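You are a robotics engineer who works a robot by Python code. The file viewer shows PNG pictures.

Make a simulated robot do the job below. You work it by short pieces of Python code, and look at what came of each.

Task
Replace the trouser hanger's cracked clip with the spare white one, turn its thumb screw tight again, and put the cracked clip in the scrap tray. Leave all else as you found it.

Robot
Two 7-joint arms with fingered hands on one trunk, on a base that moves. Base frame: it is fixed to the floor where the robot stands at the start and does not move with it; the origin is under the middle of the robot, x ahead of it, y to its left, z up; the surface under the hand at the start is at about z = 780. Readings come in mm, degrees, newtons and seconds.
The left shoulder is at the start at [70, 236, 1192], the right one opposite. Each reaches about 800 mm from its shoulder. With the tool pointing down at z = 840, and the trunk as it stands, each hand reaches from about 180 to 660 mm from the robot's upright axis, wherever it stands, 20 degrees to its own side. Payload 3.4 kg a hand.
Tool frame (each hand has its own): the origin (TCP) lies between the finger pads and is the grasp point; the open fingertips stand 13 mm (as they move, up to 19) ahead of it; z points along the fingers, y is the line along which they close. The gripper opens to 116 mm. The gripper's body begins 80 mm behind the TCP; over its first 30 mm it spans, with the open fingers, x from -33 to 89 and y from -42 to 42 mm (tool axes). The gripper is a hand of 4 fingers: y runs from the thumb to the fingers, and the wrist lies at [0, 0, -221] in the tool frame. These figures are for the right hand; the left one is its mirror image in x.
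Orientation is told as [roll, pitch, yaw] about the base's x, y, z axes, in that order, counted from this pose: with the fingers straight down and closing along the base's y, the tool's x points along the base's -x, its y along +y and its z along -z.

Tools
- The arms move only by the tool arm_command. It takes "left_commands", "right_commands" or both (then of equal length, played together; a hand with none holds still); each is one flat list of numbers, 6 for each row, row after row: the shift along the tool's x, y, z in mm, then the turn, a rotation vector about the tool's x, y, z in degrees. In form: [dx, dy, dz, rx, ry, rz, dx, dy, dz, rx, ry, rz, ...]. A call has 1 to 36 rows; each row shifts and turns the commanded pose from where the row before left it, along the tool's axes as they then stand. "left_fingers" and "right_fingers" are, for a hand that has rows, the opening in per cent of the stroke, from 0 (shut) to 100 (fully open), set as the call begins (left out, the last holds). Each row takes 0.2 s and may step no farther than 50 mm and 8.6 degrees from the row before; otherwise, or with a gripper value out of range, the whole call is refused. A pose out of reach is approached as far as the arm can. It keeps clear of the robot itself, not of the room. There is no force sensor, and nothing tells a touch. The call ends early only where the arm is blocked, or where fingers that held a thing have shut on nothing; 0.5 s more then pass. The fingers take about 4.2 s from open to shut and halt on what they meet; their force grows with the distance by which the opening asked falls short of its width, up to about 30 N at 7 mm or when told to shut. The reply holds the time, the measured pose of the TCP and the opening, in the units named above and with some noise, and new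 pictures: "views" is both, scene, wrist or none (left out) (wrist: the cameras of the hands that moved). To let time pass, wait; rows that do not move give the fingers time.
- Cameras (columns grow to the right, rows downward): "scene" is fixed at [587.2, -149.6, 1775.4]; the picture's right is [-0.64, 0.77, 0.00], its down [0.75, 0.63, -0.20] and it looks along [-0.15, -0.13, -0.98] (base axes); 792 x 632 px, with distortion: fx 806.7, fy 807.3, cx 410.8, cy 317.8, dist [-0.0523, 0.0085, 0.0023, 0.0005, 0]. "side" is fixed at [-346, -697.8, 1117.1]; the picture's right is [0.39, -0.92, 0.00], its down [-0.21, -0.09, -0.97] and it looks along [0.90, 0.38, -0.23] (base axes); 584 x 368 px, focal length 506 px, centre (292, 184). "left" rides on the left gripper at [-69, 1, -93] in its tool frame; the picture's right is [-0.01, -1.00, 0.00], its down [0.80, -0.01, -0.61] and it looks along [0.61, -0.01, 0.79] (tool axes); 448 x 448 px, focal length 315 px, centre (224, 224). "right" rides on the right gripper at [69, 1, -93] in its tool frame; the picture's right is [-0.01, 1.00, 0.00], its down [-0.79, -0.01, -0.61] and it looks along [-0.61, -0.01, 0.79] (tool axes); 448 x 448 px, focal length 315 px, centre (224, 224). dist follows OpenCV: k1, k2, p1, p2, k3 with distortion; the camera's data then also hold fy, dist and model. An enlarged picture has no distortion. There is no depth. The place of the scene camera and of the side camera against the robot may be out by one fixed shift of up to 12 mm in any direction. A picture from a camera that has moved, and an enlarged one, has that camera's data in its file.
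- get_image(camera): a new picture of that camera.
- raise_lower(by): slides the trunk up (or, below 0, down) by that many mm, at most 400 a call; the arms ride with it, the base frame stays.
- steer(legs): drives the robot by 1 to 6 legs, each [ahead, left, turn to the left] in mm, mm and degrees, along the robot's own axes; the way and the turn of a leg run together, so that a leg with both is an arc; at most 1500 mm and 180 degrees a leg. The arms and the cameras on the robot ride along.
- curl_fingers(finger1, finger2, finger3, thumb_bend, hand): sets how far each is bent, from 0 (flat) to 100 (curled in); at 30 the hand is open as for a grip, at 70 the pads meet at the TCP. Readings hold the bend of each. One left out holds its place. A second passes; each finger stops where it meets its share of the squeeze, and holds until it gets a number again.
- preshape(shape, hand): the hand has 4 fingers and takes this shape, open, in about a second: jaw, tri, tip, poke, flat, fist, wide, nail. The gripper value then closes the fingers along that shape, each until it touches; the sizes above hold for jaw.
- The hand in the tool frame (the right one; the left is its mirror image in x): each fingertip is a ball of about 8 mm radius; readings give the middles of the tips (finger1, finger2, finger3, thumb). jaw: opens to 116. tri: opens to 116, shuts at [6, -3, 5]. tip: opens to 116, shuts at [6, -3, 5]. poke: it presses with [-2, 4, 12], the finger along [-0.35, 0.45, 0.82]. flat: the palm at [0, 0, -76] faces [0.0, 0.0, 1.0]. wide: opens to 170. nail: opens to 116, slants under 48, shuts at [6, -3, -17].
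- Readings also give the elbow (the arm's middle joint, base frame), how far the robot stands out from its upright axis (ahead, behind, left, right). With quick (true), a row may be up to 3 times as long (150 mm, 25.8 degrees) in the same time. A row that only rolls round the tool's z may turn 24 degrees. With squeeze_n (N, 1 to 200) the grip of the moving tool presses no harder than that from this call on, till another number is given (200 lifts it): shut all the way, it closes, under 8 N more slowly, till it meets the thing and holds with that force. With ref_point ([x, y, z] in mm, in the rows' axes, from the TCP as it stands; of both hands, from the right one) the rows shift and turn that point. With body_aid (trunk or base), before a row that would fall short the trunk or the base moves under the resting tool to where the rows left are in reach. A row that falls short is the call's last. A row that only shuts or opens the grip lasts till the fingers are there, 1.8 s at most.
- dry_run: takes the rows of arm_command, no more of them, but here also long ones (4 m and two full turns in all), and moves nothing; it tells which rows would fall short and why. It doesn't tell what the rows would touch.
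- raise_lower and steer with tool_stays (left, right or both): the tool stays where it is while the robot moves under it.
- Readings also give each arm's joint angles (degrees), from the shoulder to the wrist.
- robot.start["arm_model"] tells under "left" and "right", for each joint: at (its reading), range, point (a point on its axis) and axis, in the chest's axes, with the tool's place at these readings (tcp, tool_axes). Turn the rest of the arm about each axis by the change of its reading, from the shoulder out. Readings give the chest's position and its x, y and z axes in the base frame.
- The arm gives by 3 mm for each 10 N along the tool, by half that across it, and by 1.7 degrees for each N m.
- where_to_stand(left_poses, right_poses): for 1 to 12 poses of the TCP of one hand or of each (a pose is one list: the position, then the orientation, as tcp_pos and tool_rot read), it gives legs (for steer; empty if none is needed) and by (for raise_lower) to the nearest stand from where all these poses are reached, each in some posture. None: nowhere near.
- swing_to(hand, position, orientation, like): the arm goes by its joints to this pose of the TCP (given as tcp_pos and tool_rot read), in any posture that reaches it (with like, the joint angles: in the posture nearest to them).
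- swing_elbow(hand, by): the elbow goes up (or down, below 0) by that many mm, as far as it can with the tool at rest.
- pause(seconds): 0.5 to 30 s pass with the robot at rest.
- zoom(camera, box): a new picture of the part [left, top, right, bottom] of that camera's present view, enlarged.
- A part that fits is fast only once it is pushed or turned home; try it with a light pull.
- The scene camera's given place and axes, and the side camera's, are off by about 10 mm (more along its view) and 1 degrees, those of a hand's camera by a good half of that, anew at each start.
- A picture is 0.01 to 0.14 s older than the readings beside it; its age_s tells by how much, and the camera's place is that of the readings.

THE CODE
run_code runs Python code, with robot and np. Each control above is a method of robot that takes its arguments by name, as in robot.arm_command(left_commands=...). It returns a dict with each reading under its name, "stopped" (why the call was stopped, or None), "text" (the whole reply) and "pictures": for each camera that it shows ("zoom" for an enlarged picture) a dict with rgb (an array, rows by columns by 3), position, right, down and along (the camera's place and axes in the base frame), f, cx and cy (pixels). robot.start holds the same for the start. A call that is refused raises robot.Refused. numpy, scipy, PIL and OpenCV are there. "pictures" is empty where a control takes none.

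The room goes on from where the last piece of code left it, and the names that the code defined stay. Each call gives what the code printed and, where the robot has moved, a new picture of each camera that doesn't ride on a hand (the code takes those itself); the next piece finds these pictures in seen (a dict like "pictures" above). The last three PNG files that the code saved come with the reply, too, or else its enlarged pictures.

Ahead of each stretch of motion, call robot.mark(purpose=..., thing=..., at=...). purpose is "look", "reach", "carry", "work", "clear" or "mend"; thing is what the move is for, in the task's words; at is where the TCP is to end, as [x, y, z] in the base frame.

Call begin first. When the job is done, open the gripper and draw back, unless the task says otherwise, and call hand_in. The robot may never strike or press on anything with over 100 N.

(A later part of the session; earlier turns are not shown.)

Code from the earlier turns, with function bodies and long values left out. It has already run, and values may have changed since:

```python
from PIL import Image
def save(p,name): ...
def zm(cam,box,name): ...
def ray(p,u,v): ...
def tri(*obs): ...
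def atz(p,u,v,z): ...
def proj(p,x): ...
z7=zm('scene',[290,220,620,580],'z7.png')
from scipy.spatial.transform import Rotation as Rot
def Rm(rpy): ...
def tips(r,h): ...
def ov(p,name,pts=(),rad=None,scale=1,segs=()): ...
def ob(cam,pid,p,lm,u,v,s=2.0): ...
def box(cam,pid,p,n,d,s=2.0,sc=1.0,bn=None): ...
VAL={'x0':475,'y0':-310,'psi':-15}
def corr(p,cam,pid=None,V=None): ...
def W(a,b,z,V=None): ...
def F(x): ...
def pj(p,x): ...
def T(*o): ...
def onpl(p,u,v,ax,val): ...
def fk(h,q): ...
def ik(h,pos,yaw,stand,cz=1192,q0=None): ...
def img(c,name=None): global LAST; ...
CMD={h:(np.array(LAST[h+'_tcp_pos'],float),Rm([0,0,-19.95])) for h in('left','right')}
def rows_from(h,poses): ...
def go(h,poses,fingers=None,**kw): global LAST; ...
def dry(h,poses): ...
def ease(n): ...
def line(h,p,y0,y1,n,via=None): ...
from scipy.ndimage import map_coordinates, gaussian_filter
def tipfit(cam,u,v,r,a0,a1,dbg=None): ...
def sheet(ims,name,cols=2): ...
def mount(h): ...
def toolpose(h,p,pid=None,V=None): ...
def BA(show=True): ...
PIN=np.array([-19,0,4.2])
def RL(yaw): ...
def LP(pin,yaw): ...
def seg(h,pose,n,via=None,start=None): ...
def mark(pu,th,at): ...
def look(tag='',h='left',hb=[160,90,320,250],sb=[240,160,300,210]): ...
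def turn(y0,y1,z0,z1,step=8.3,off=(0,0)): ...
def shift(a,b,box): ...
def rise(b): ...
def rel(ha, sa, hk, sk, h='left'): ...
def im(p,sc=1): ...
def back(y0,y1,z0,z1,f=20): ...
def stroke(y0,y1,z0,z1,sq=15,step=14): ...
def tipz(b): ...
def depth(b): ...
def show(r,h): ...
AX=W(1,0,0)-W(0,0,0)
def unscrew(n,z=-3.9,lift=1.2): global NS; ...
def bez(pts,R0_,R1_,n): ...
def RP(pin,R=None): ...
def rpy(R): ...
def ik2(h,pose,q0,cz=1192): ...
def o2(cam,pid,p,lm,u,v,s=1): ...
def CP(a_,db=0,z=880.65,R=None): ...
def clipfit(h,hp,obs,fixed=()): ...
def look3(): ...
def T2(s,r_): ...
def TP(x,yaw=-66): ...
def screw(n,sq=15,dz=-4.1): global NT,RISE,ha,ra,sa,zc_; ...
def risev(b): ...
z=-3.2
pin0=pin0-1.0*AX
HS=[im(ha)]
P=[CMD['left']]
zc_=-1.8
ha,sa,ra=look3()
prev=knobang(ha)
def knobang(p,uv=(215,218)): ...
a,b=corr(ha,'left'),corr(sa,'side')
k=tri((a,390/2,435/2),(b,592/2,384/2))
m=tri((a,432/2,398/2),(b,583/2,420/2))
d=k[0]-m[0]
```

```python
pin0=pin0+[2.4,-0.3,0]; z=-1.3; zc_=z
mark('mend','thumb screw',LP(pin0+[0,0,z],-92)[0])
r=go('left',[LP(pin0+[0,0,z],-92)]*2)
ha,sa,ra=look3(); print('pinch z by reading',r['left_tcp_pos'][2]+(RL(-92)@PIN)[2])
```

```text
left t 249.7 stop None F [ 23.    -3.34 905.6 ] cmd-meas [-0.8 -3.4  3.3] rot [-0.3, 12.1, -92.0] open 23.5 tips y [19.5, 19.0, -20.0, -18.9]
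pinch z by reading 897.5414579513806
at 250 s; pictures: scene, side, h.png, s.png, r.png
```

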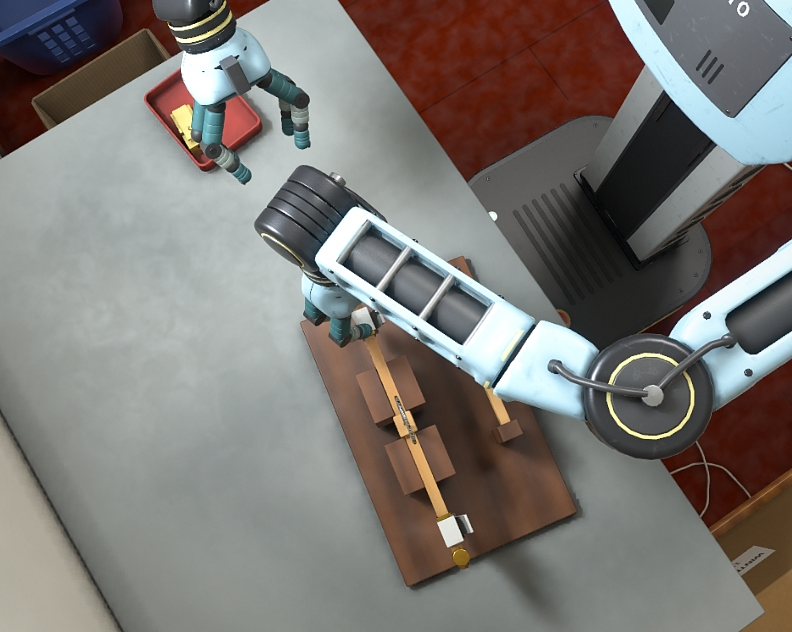

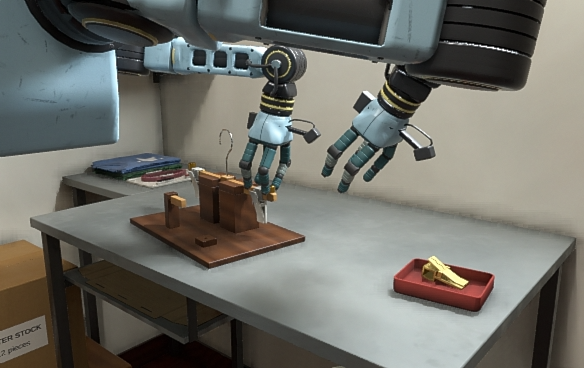

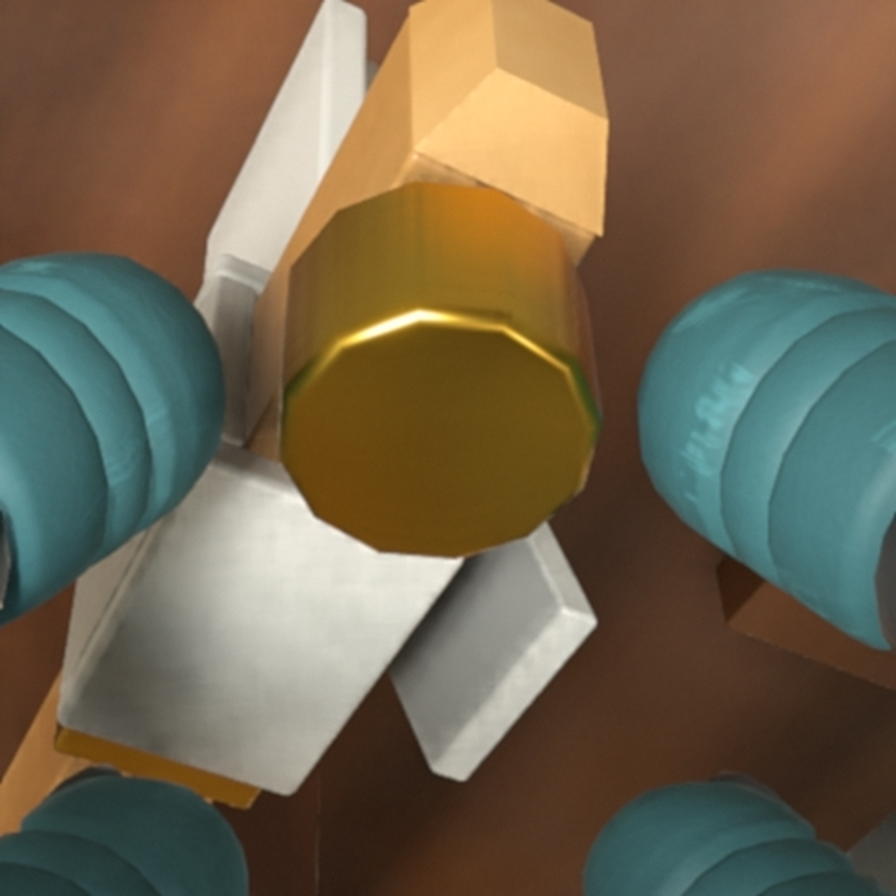

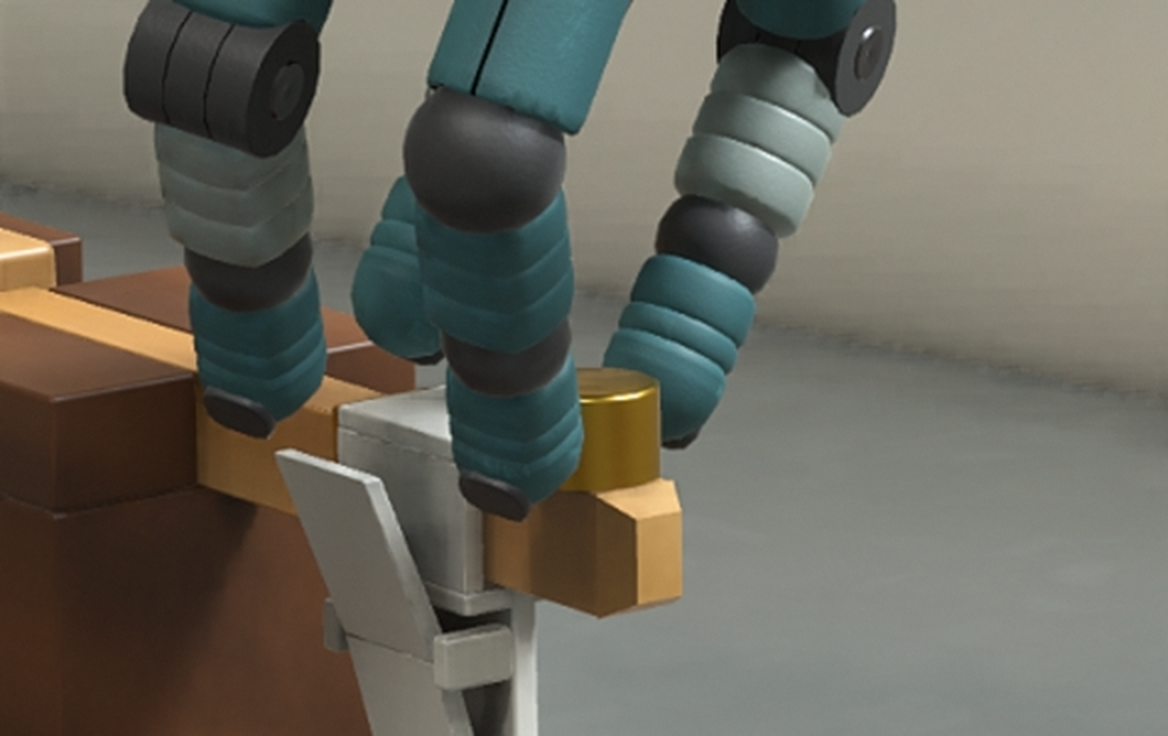

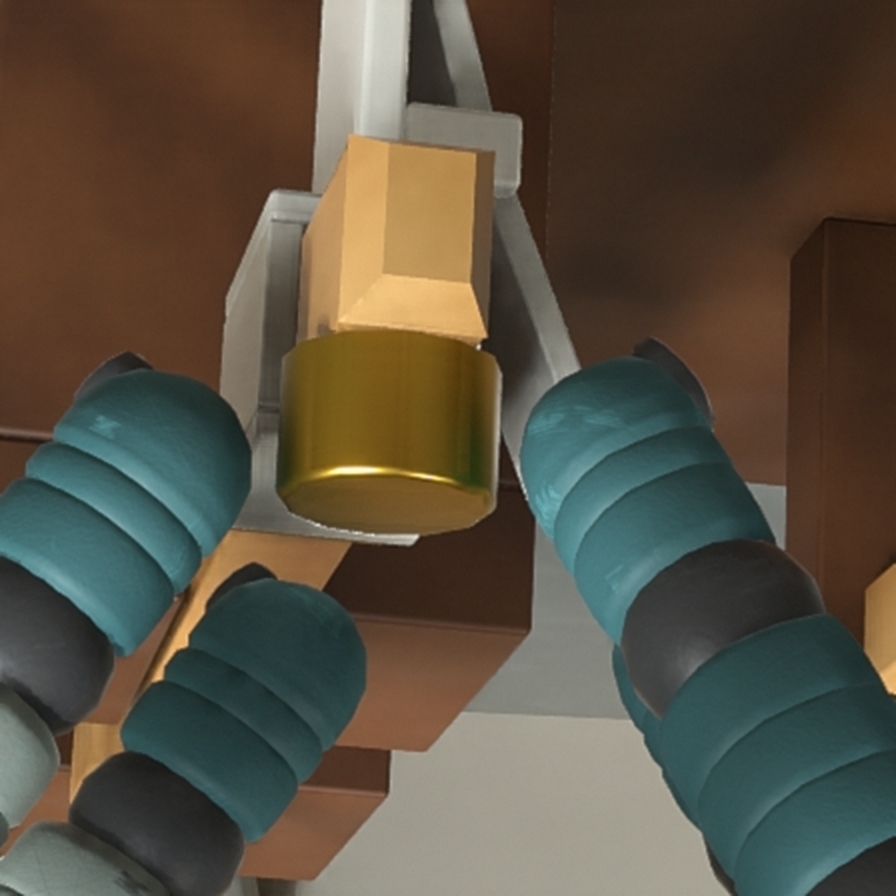

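```python
mark('work','thumb screw',LP(pin0+[0,0,z],-120)[0])
def big(p): return im(p).crop((112,100,336,324)).resize((672,672),Image.LANCZOS)
HS=[big(ha)]
r=go('left',[CMD['left']]+turn(-92,-106,z-.3,z-.5,step=7),fingers=0,squeeze_n=30)
ha,sa,ra=look3(); HS.append(big(ha)); print(knobang(ha))
r=go('left',turn(-106,-120,z-.5,z-.5,step=7)); zc_=z-.5
ha,sa,ra=look3(); HS.append(big(ha)); print(knobang(ha)); sheet(HS,'hh.png',cols=3)
```

```text
left t 252.3 stop None F [ 24.5    1.54 905.7 ] cmd-meas [-1.6 -4.   2.7] rot [-0.3, 12.3, -105.6] open 9.3 tips y [14.5, 4.4, -3.6, -11.7]
21.1
left t 253.3 stop None F [ 22.19   5.28 904.8 ] cmd-meas [-0.5 -2.4  3.6] rot [-0.5, 12.2, -119.8] open 9.3 tips y [14.5, 4.4, -3.6, -11.7]
22.8
at 253 s; pictures: scene, side, h.png, s.png, r.png
```

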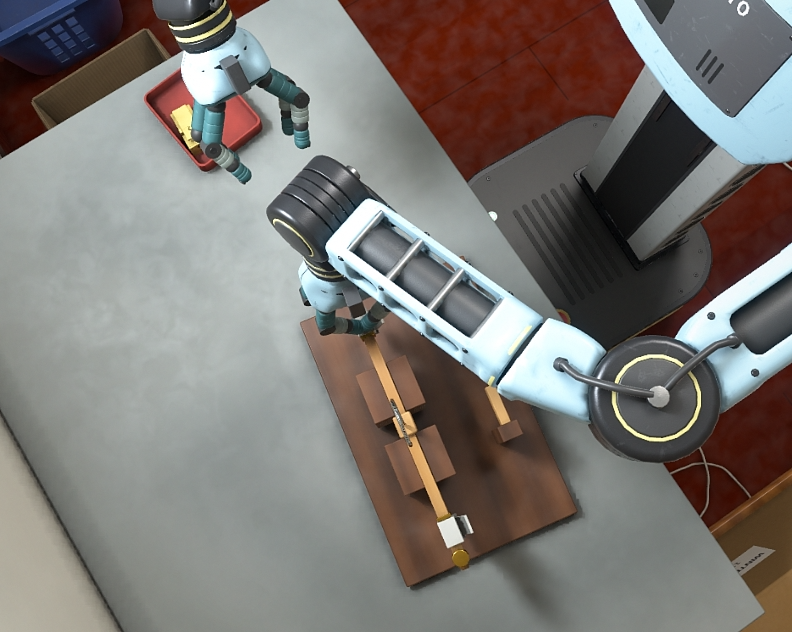

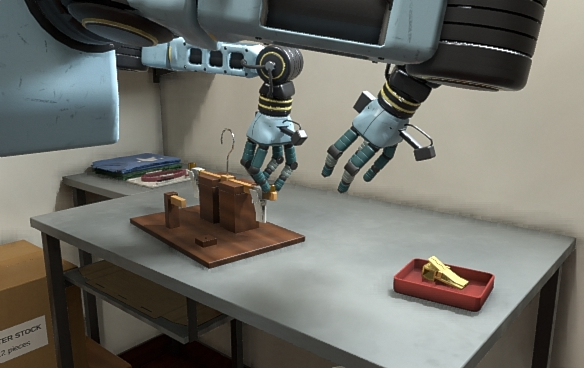

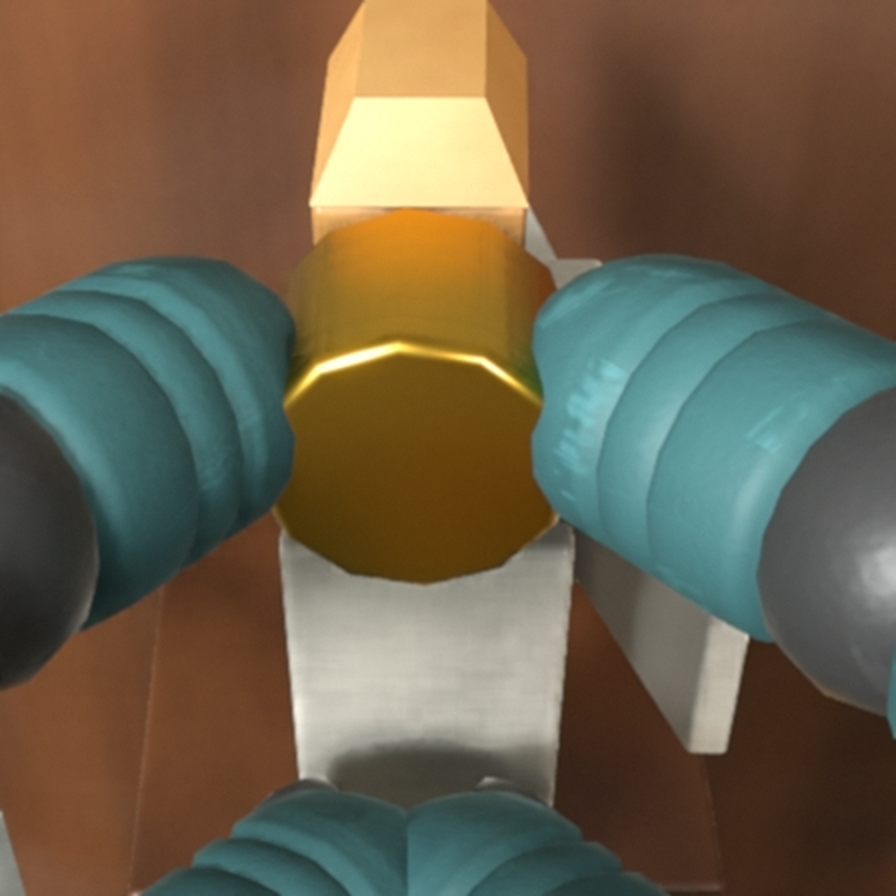

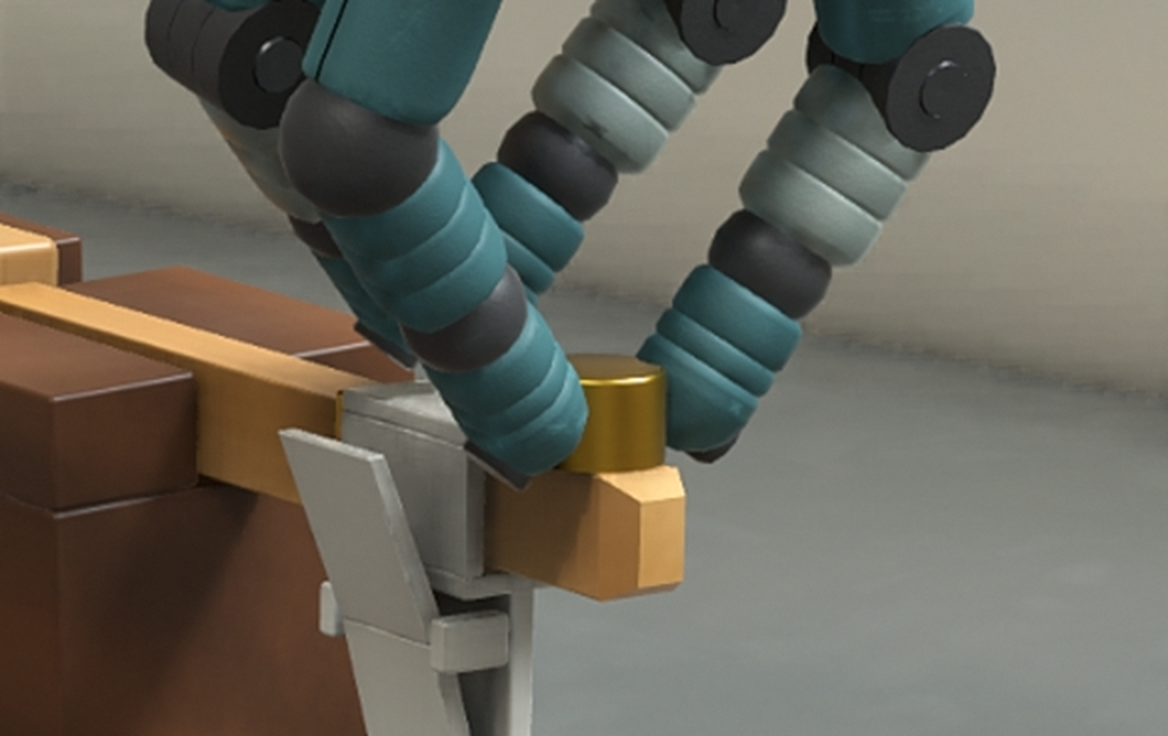

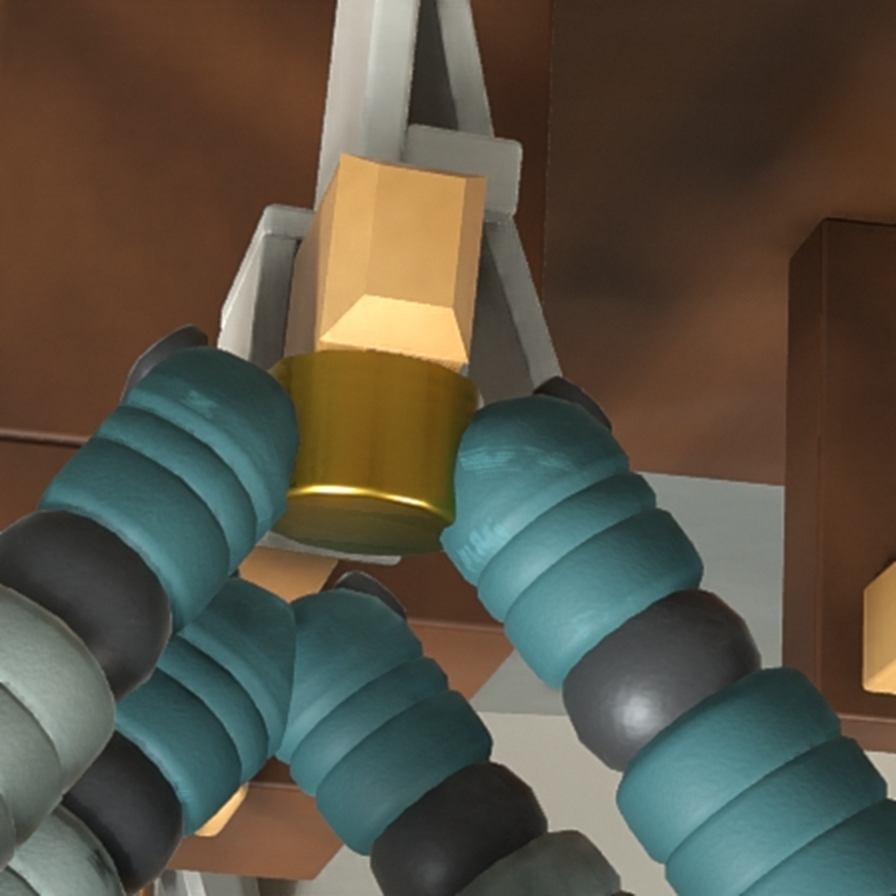

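```python
mark('work','thumb screw',LP(pin0+[0,0,z-1.3],-134)[0])
r=go('left',turn(-120,-134,z-.5,z-1.3,step=4),squeeze_n=200); zc_=z-1.3
ha,sa,ra=look3(); print(knobang(ha))
```

```text
left t 255.1 stop None F [ 22.82   9.37 905.6 ] cmd-meas [-1.2 -4.4  2. ] rot [-0.4, 12.1, -134.2] open 2.7 tips y [5.6, 7.5, -4.7, -7.3]
8.7
at 255 s; pictures: scene, side, h.png, s.png, r.png
```

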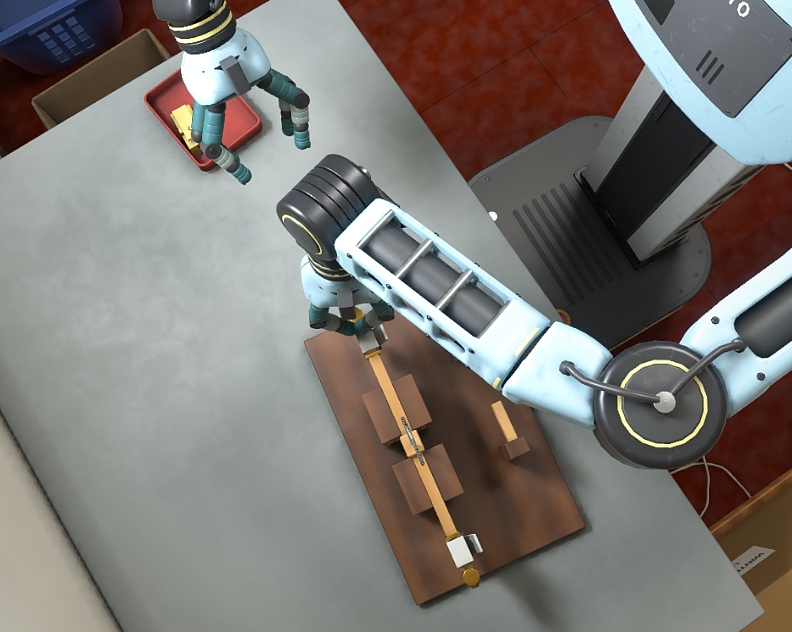

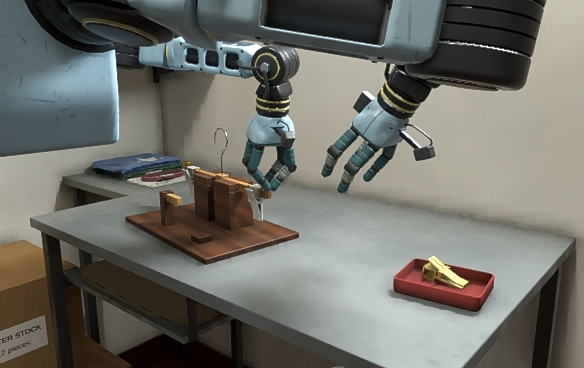

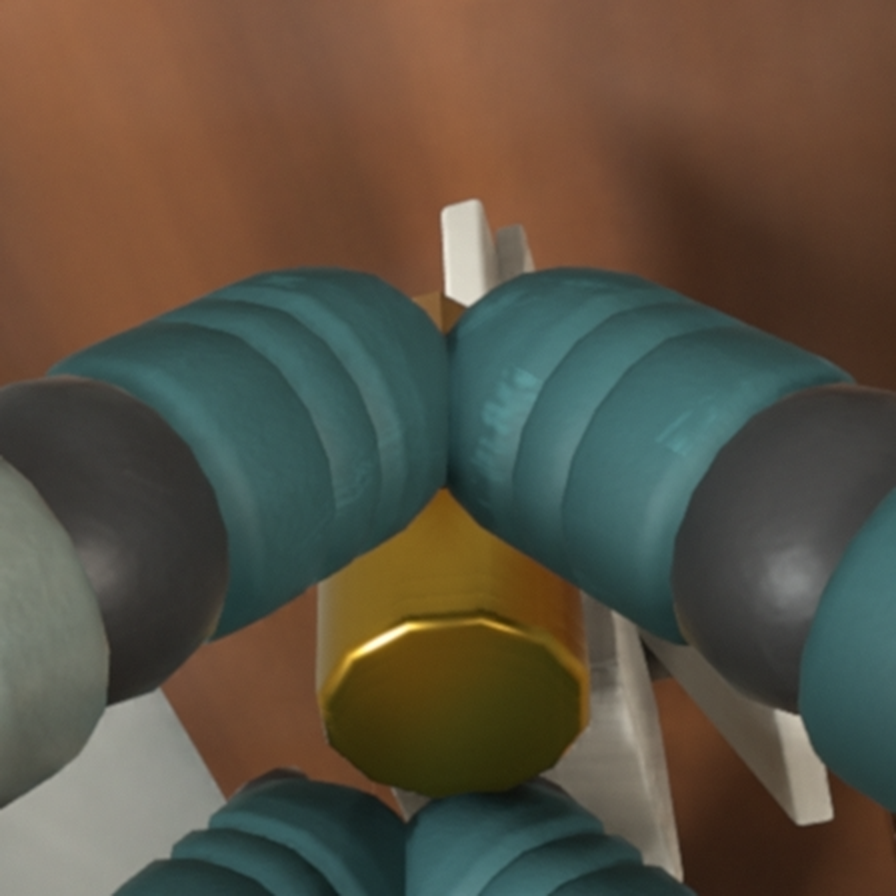

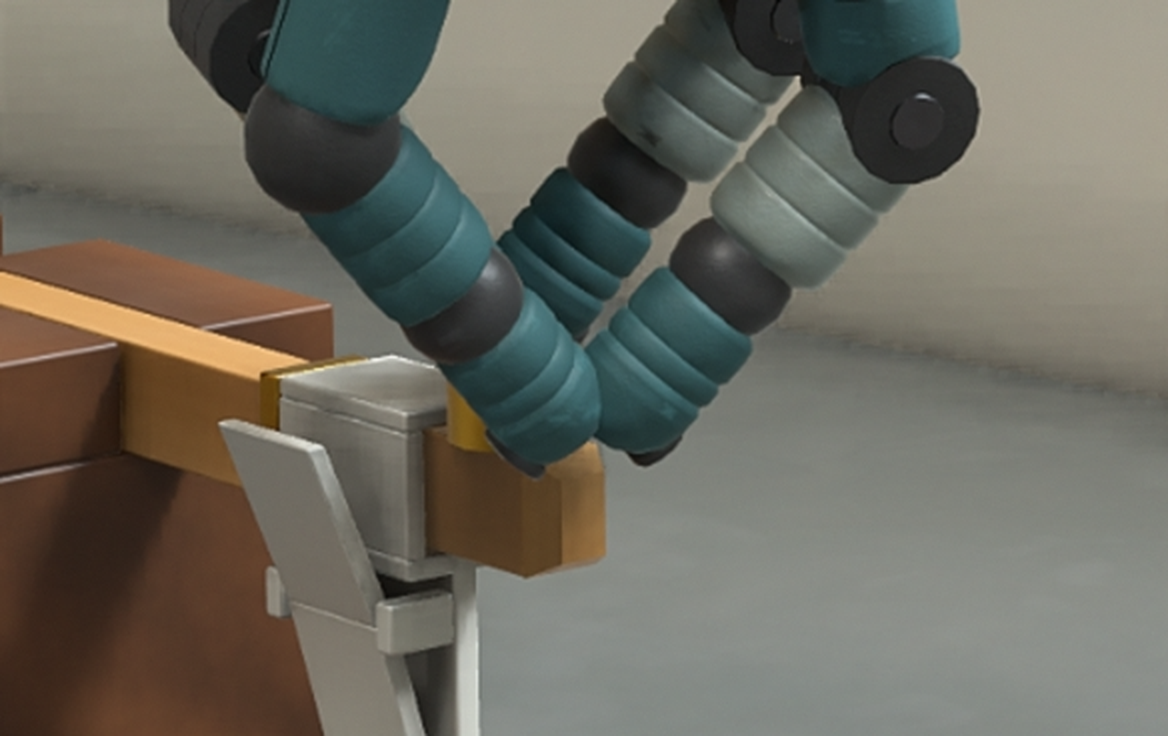

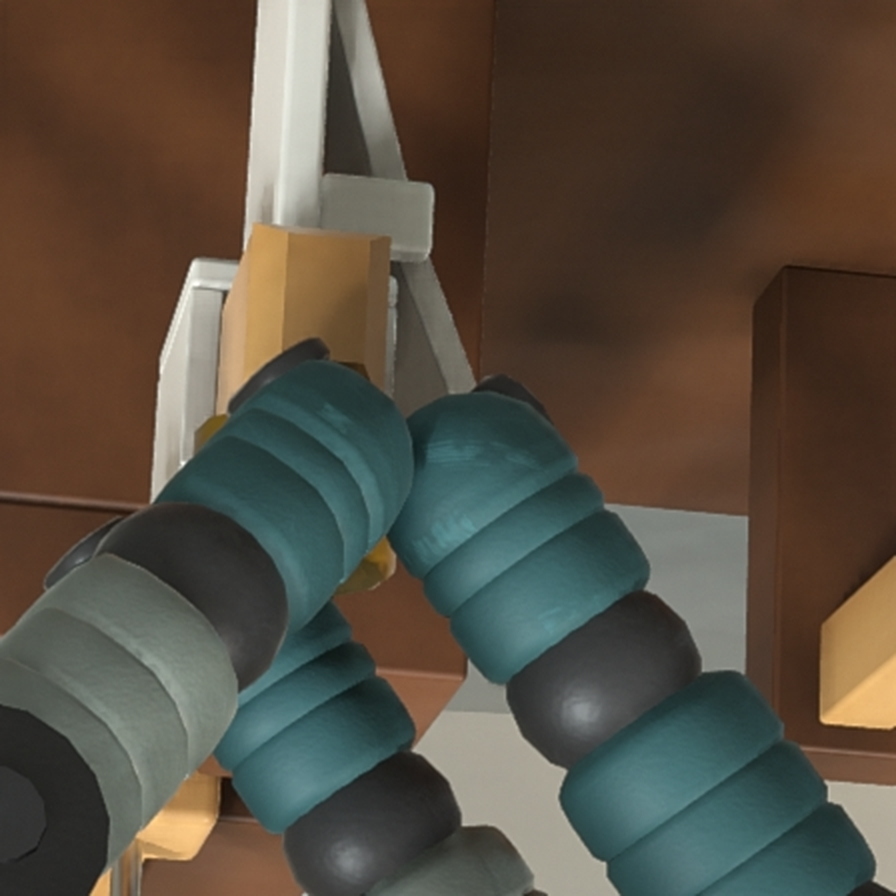

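```python
p0,Rl=CMD['left']; bk=-Rl[:,0]*[1,1,0]
P=[(p0+2*bk+[0,0,2],Rl),(p0+3*bk+[0,0,9],Rl),(p0+3*bk+[0,0,20],Rl)]
P+=bez([P[-1][0],P[-1][0]+[0,0,40],W(15,-200,968),W(170,-140,965),W(340,-130,965)],Rl,Rm([0,0,-107]),17)
rw=np.array(rows_from('left',P)).reshape(-1,6); print(np.linalg.norm(rw[:,:3],axis=1).max(),[F(p).round(0).tolist() for p,R in P])
t=robot.dry_run(left_commands=rows_from('left',P))['text']; print(t)
assert t.startswith('every') and all(F(p)[1]<-100 for p,R in P if 90<F(p)[0]<260)
mark('clear','thumb screw',P[-1][0])
r=go('left',P,fingers=70)
y7=zm('scene',[280,240,620,620],'y7.png'); y1=zm('scene',[320,280,420,380],'y1.png'); sb=zm('side',[240,160,300,210],'s.png'); ov(sb,'s.png',scale=2)
```

```text
41.55624783483225 [[16.0, 9.0, 910.0], [16.0, 8.0, 917.0], [16.0, 8.0, 928.0], [16.0, 7.0, 932.0], [16.0, -1.0, 941.0], [18.0, -16.0, 947.0], [21.0, -33.0, 953.0], [27.0, -53.0, 957.0], [36.0, -73.0, 960.0], [49.0, -92.0, 962.0], [65.0, -108.0, 964.0], [85.0, -122.0, 965.0], [108.0, -132.0, 965.0], [136.0, -139.0, 966.0], [167.0, -142.0, 966.0], [201.0, -142.0, 966.0], [238.0, -139.0, 965.0], [277.0, -135.0, 965.0], [319.0, -132.0, 965.0], [340.0, -130.0, 965.0]]
every row is in reach
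left fingertips at the last pose, as now bent (base frame): [[457.0, 36.0, 960.0], [468.0, 72.0, 958.0], [455.0, 76.0, 958.0], [442.0, 40.0, 959.0]]
left t 260.4 stop None F [ 342.62 -128.98  961.9 ] cmd-meas [-1.7 -2.2  3.1] rot [-0.5, -0.1, -107.1] open 82.2 tips y [48.8, 48.2, -48.9, -48.3]
at 260 s; pictures: scene, side, y7.png, y1.png, s.png
```

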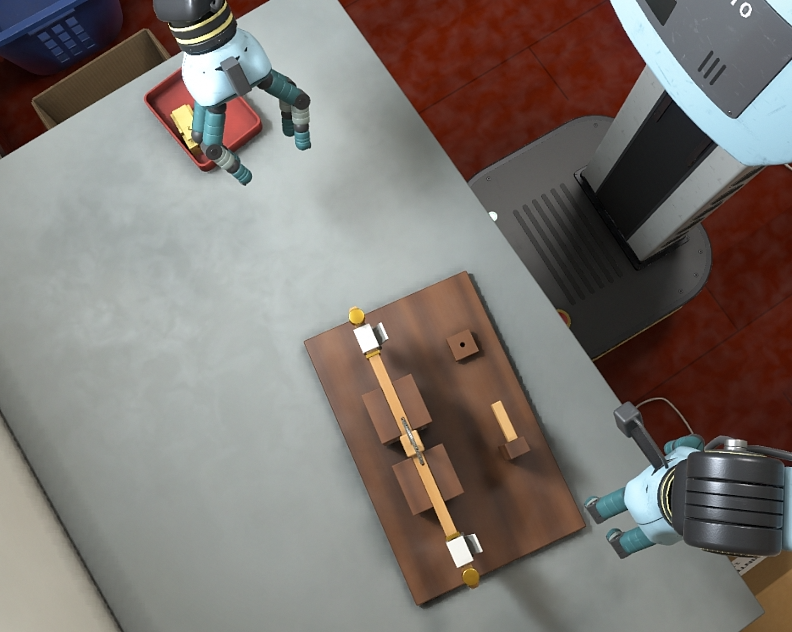

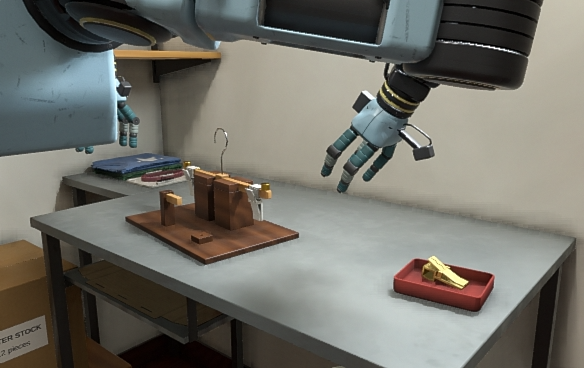

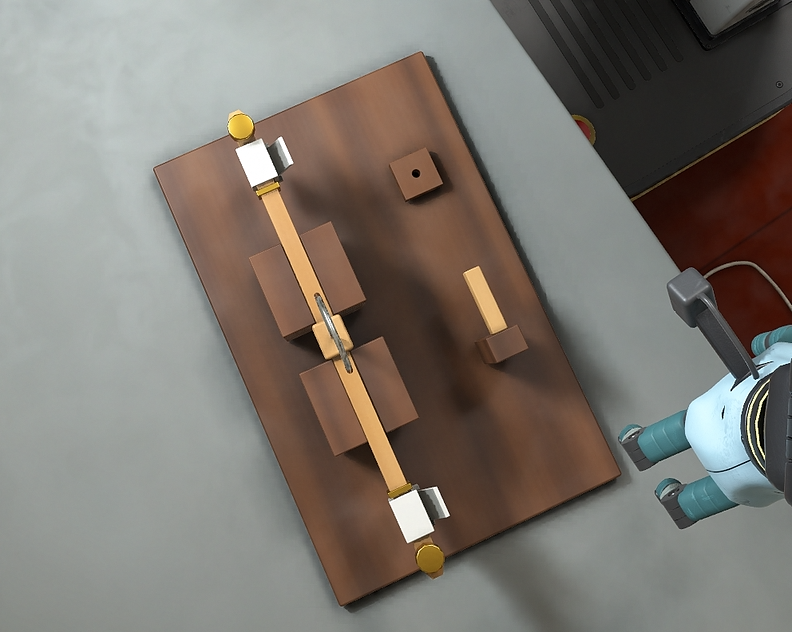

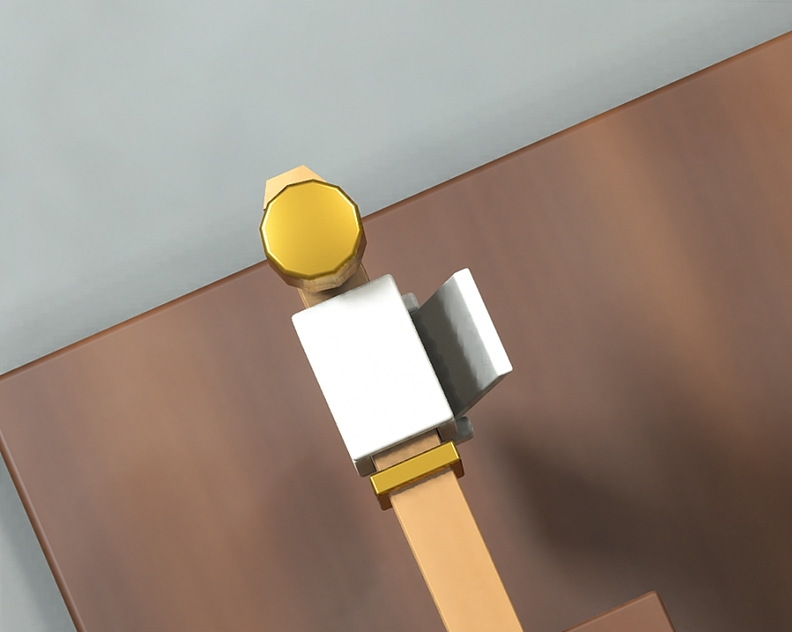

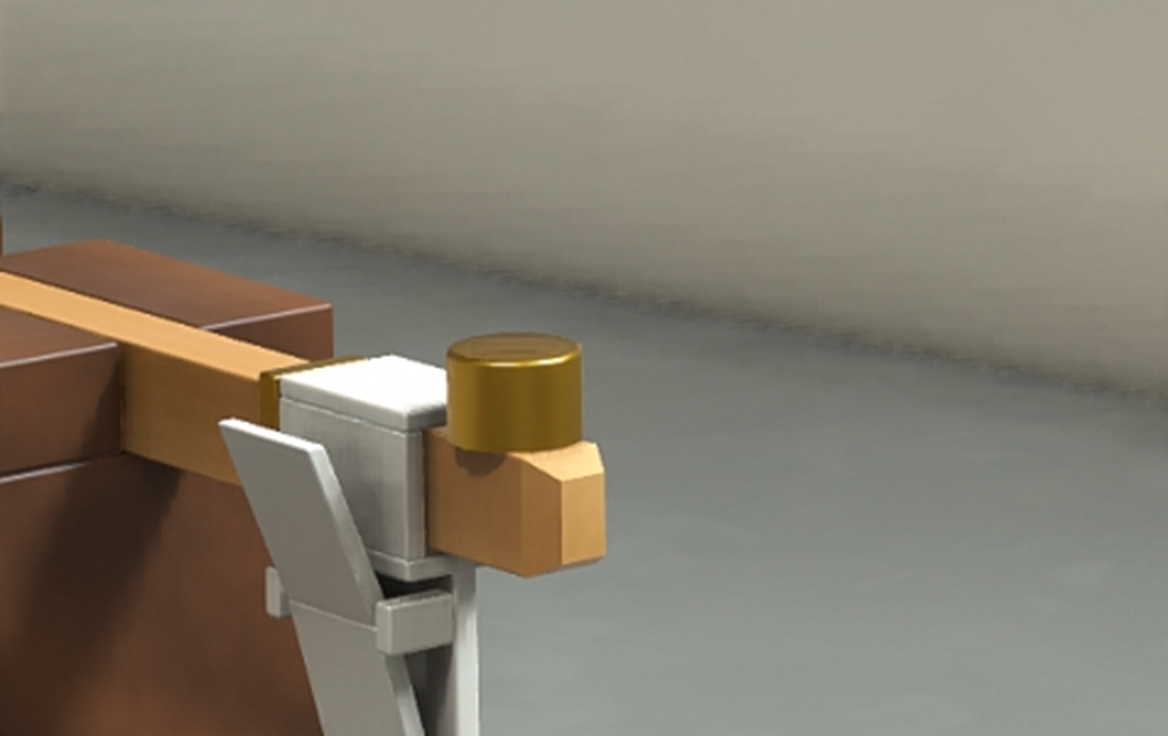

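```python
def stand(p,bd,kd):
    c=corr(p,'scene'); c0=corr(z7,'scene')
    A=[atz(c0,*uv,VAL['bz']) for uv in[(384,24),(125,188),(394,606),(657,425)]]+[atz(c0,*uv,VAL['kz']) for uv in[(323,207),(369,281),(243,257),(290,333)]]
    Bq=[None if uv is None else atz(c,*uv,VAL['bz']) for uv in bd]+[None if uv is None else atz(c,*uv,VAL['kz']) for uv in kd]
    A,Bq=np.array([a for a,b in zip(A,Bq) if b is not None]),np.array([b for b in Bq if b is not None]); a,b=A-A.mean(0),Bq-Bq.mean(0)
    ang=np.degrees(np.arctan2((a[:,0]*b[:,1]-a[:,1]*b[:,0]).sum(),(a[:,:2]*b[:,:2]).sum())); R=Rot.from_euler('z',ang,degrees=True).as_matrix(); t=Bq.mean(0)-R@A.mean(0)
    cen=W(150,-40,792); print('turn',ang.round(2),'centre shift',(F(R@cen+t)-F(cen)).round(1),'res',np.abs(A@R.T+t-Bq).max().round(2)); return ang,R,t
ang,Rs,ts=stand(y7,[(421,51),(153,168),(340,606),(621,476)],[(330,222),(366,301),(249,257),(283,337)])
RG0=Rm([0,0,73])@Rot.from_euler('y',-25,degrees=True).as_matrix(); G0=W(105,0.2,876)
G1=(Rs@G0+ts,Rs@RG0); print(F(G1[0]))
p0,Rr=CMD['right']; ax2=Rs@AX
P=bez([p0,G1[0]-150*ax2+[0,0,80],G1[0]-25*ax2+[0,0,85],G1[0]],Rr,G1[1],13)
rw=np.array(rows_from('right',P)).reshape(-1,6); print(np.linalg.norm(rw[:,:3],axis=1).max(),[F(Rs.T@(p-ts)).round(0).tolist() for p,R in P])
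t=robot.dry_run(right_commands=rows_from('right',P))['text']; print(t)
```

```text
turn -9.14 centre shift [32.8 34.5  0. ] res 1.62
[131.99  27.04 876.  ]
37.58245599545086 [[-181.0, 17.0, 951.0], [-143.0, 13.0, 952.0], [-108.0, 9.0, 953.0], [-74.0, 7.0, 953.0], [-42.0, 5.0, 952.0], [-13.0, 3.0, 949.0], [14.0, 2.0, 945.0], [38.0, 1.0, 938.0], [59.0, 1.0, 930.0], [77.0, 0.0, 918.0], [91.0, 0.0, 904.0], [101.0, 0.0, 886.0], [105.0, 0.0, 876.0]]
every row is in reach
right fingertips at the last pose, as now bent (base frame): [[504.0, -191.0, 864.0], [519.0, -159.0, 880.0], [584.0, -191.0, 880.0], [569.0, -222.0, 865.0]]
at 260 s; pictures: scene, side
```

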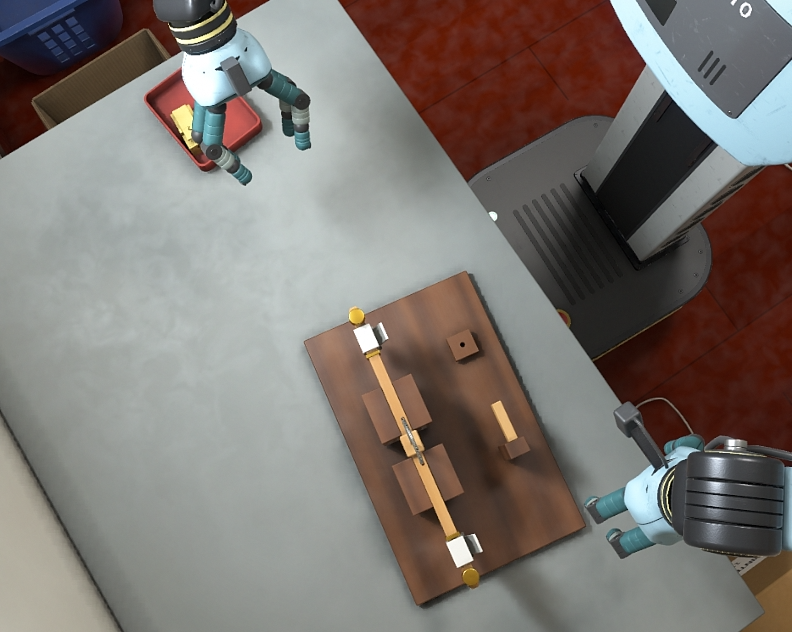

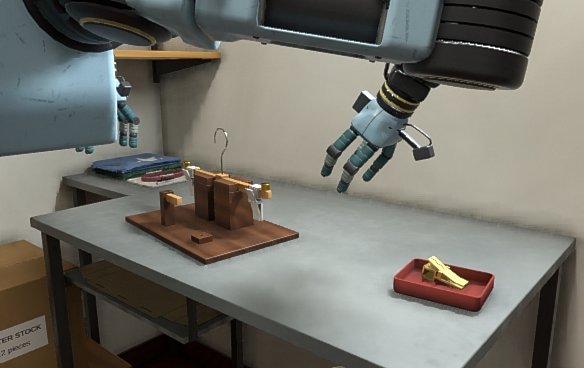

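```python
mark('mend',"hanger's stand",P[-1][0])
r=go('right',P,fingers=70)
a=img('right','pr.png'); b=zm('side',[190,100,320,230],'s.png'); ov(b,'s.png',scale=2)
```

```text
right t 264.2 stop None F [133.21  26.59 875.7 ] cmd-meas [ 0.1 -1.3  0.3] rot [0.1, -24.9, 63.7] open 79.8 tips y [49.3, 48.9, -48.3, -49.4]
at 264 s; pictures: scene, side, pr.png, s.png
```

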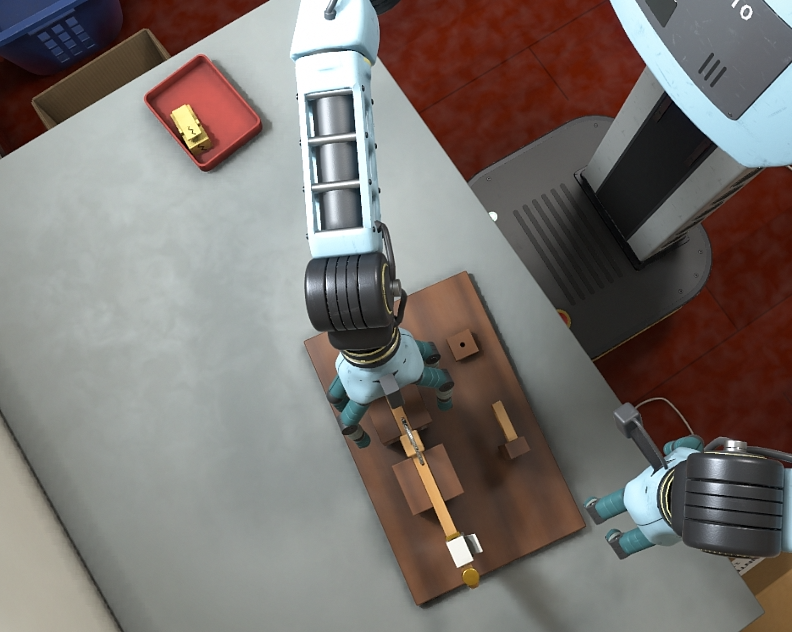

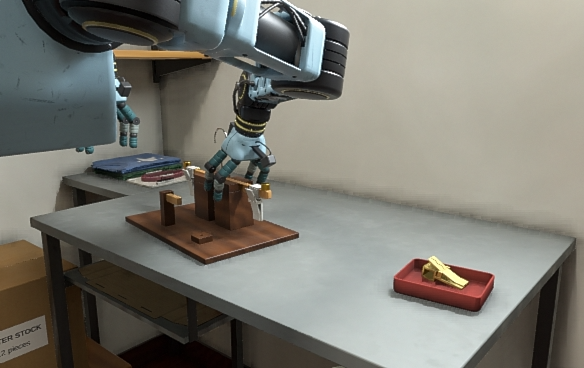

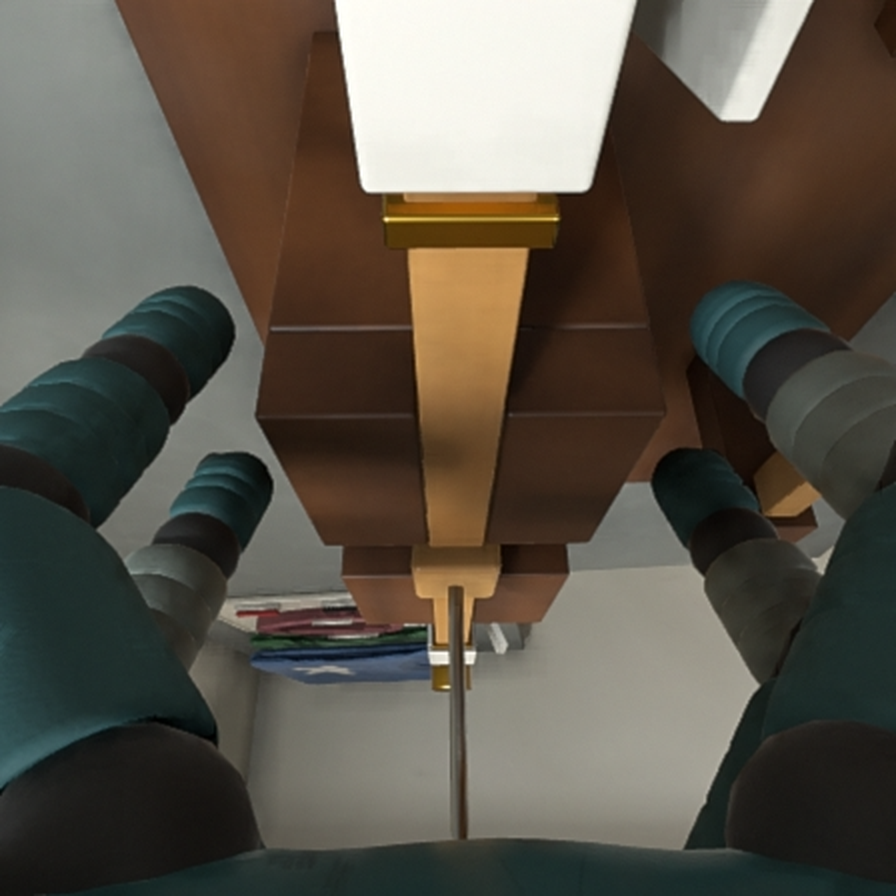

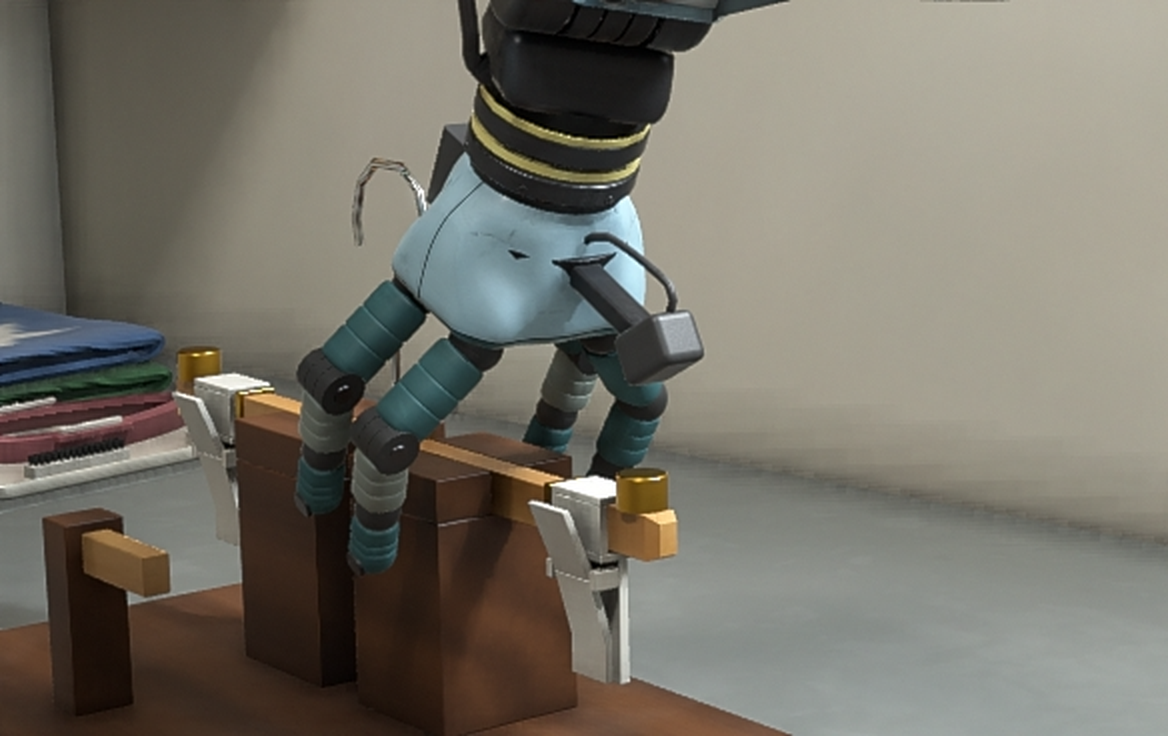

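```python
mark('mend',"hanger's stand",G0)
r=go('right',[CMD['right']],fingers=0,squeeze_n=25)
ty=np.abs([t[1] for t in r['right_fingertips']])
if not r['stopped'] and ty.min()>31 and ty.max()<40:
    r=go('right',seg('right',(G0,RG0),10))
y7=zm('scene',[290,220,620,580],'y7.png'); b=zm('side',[100,120,320,280],'s.png'); ov(b,'s.png',scale=2)
```

```text
right t 265.9 stop None F [133.07  27.16 875.4 ] cmd-meas [-0.4 -1.   0.6] rot [0.1, -24.9, 63.6] open 54.0 tips y [34.5, 34.0, -34.6, -34.5]
right t 268.3 stop None F [1.054e+02 7.000e-01 8.741e+02] cmd-meas [-0.6 -0.2  1.9] rot [0.3, -24.9, 72.4] open 54.1 tips y [34.5, 34.0, -34.6, -34.5]
at 268 s; pictures: scene, side, y7.png, s.png
```

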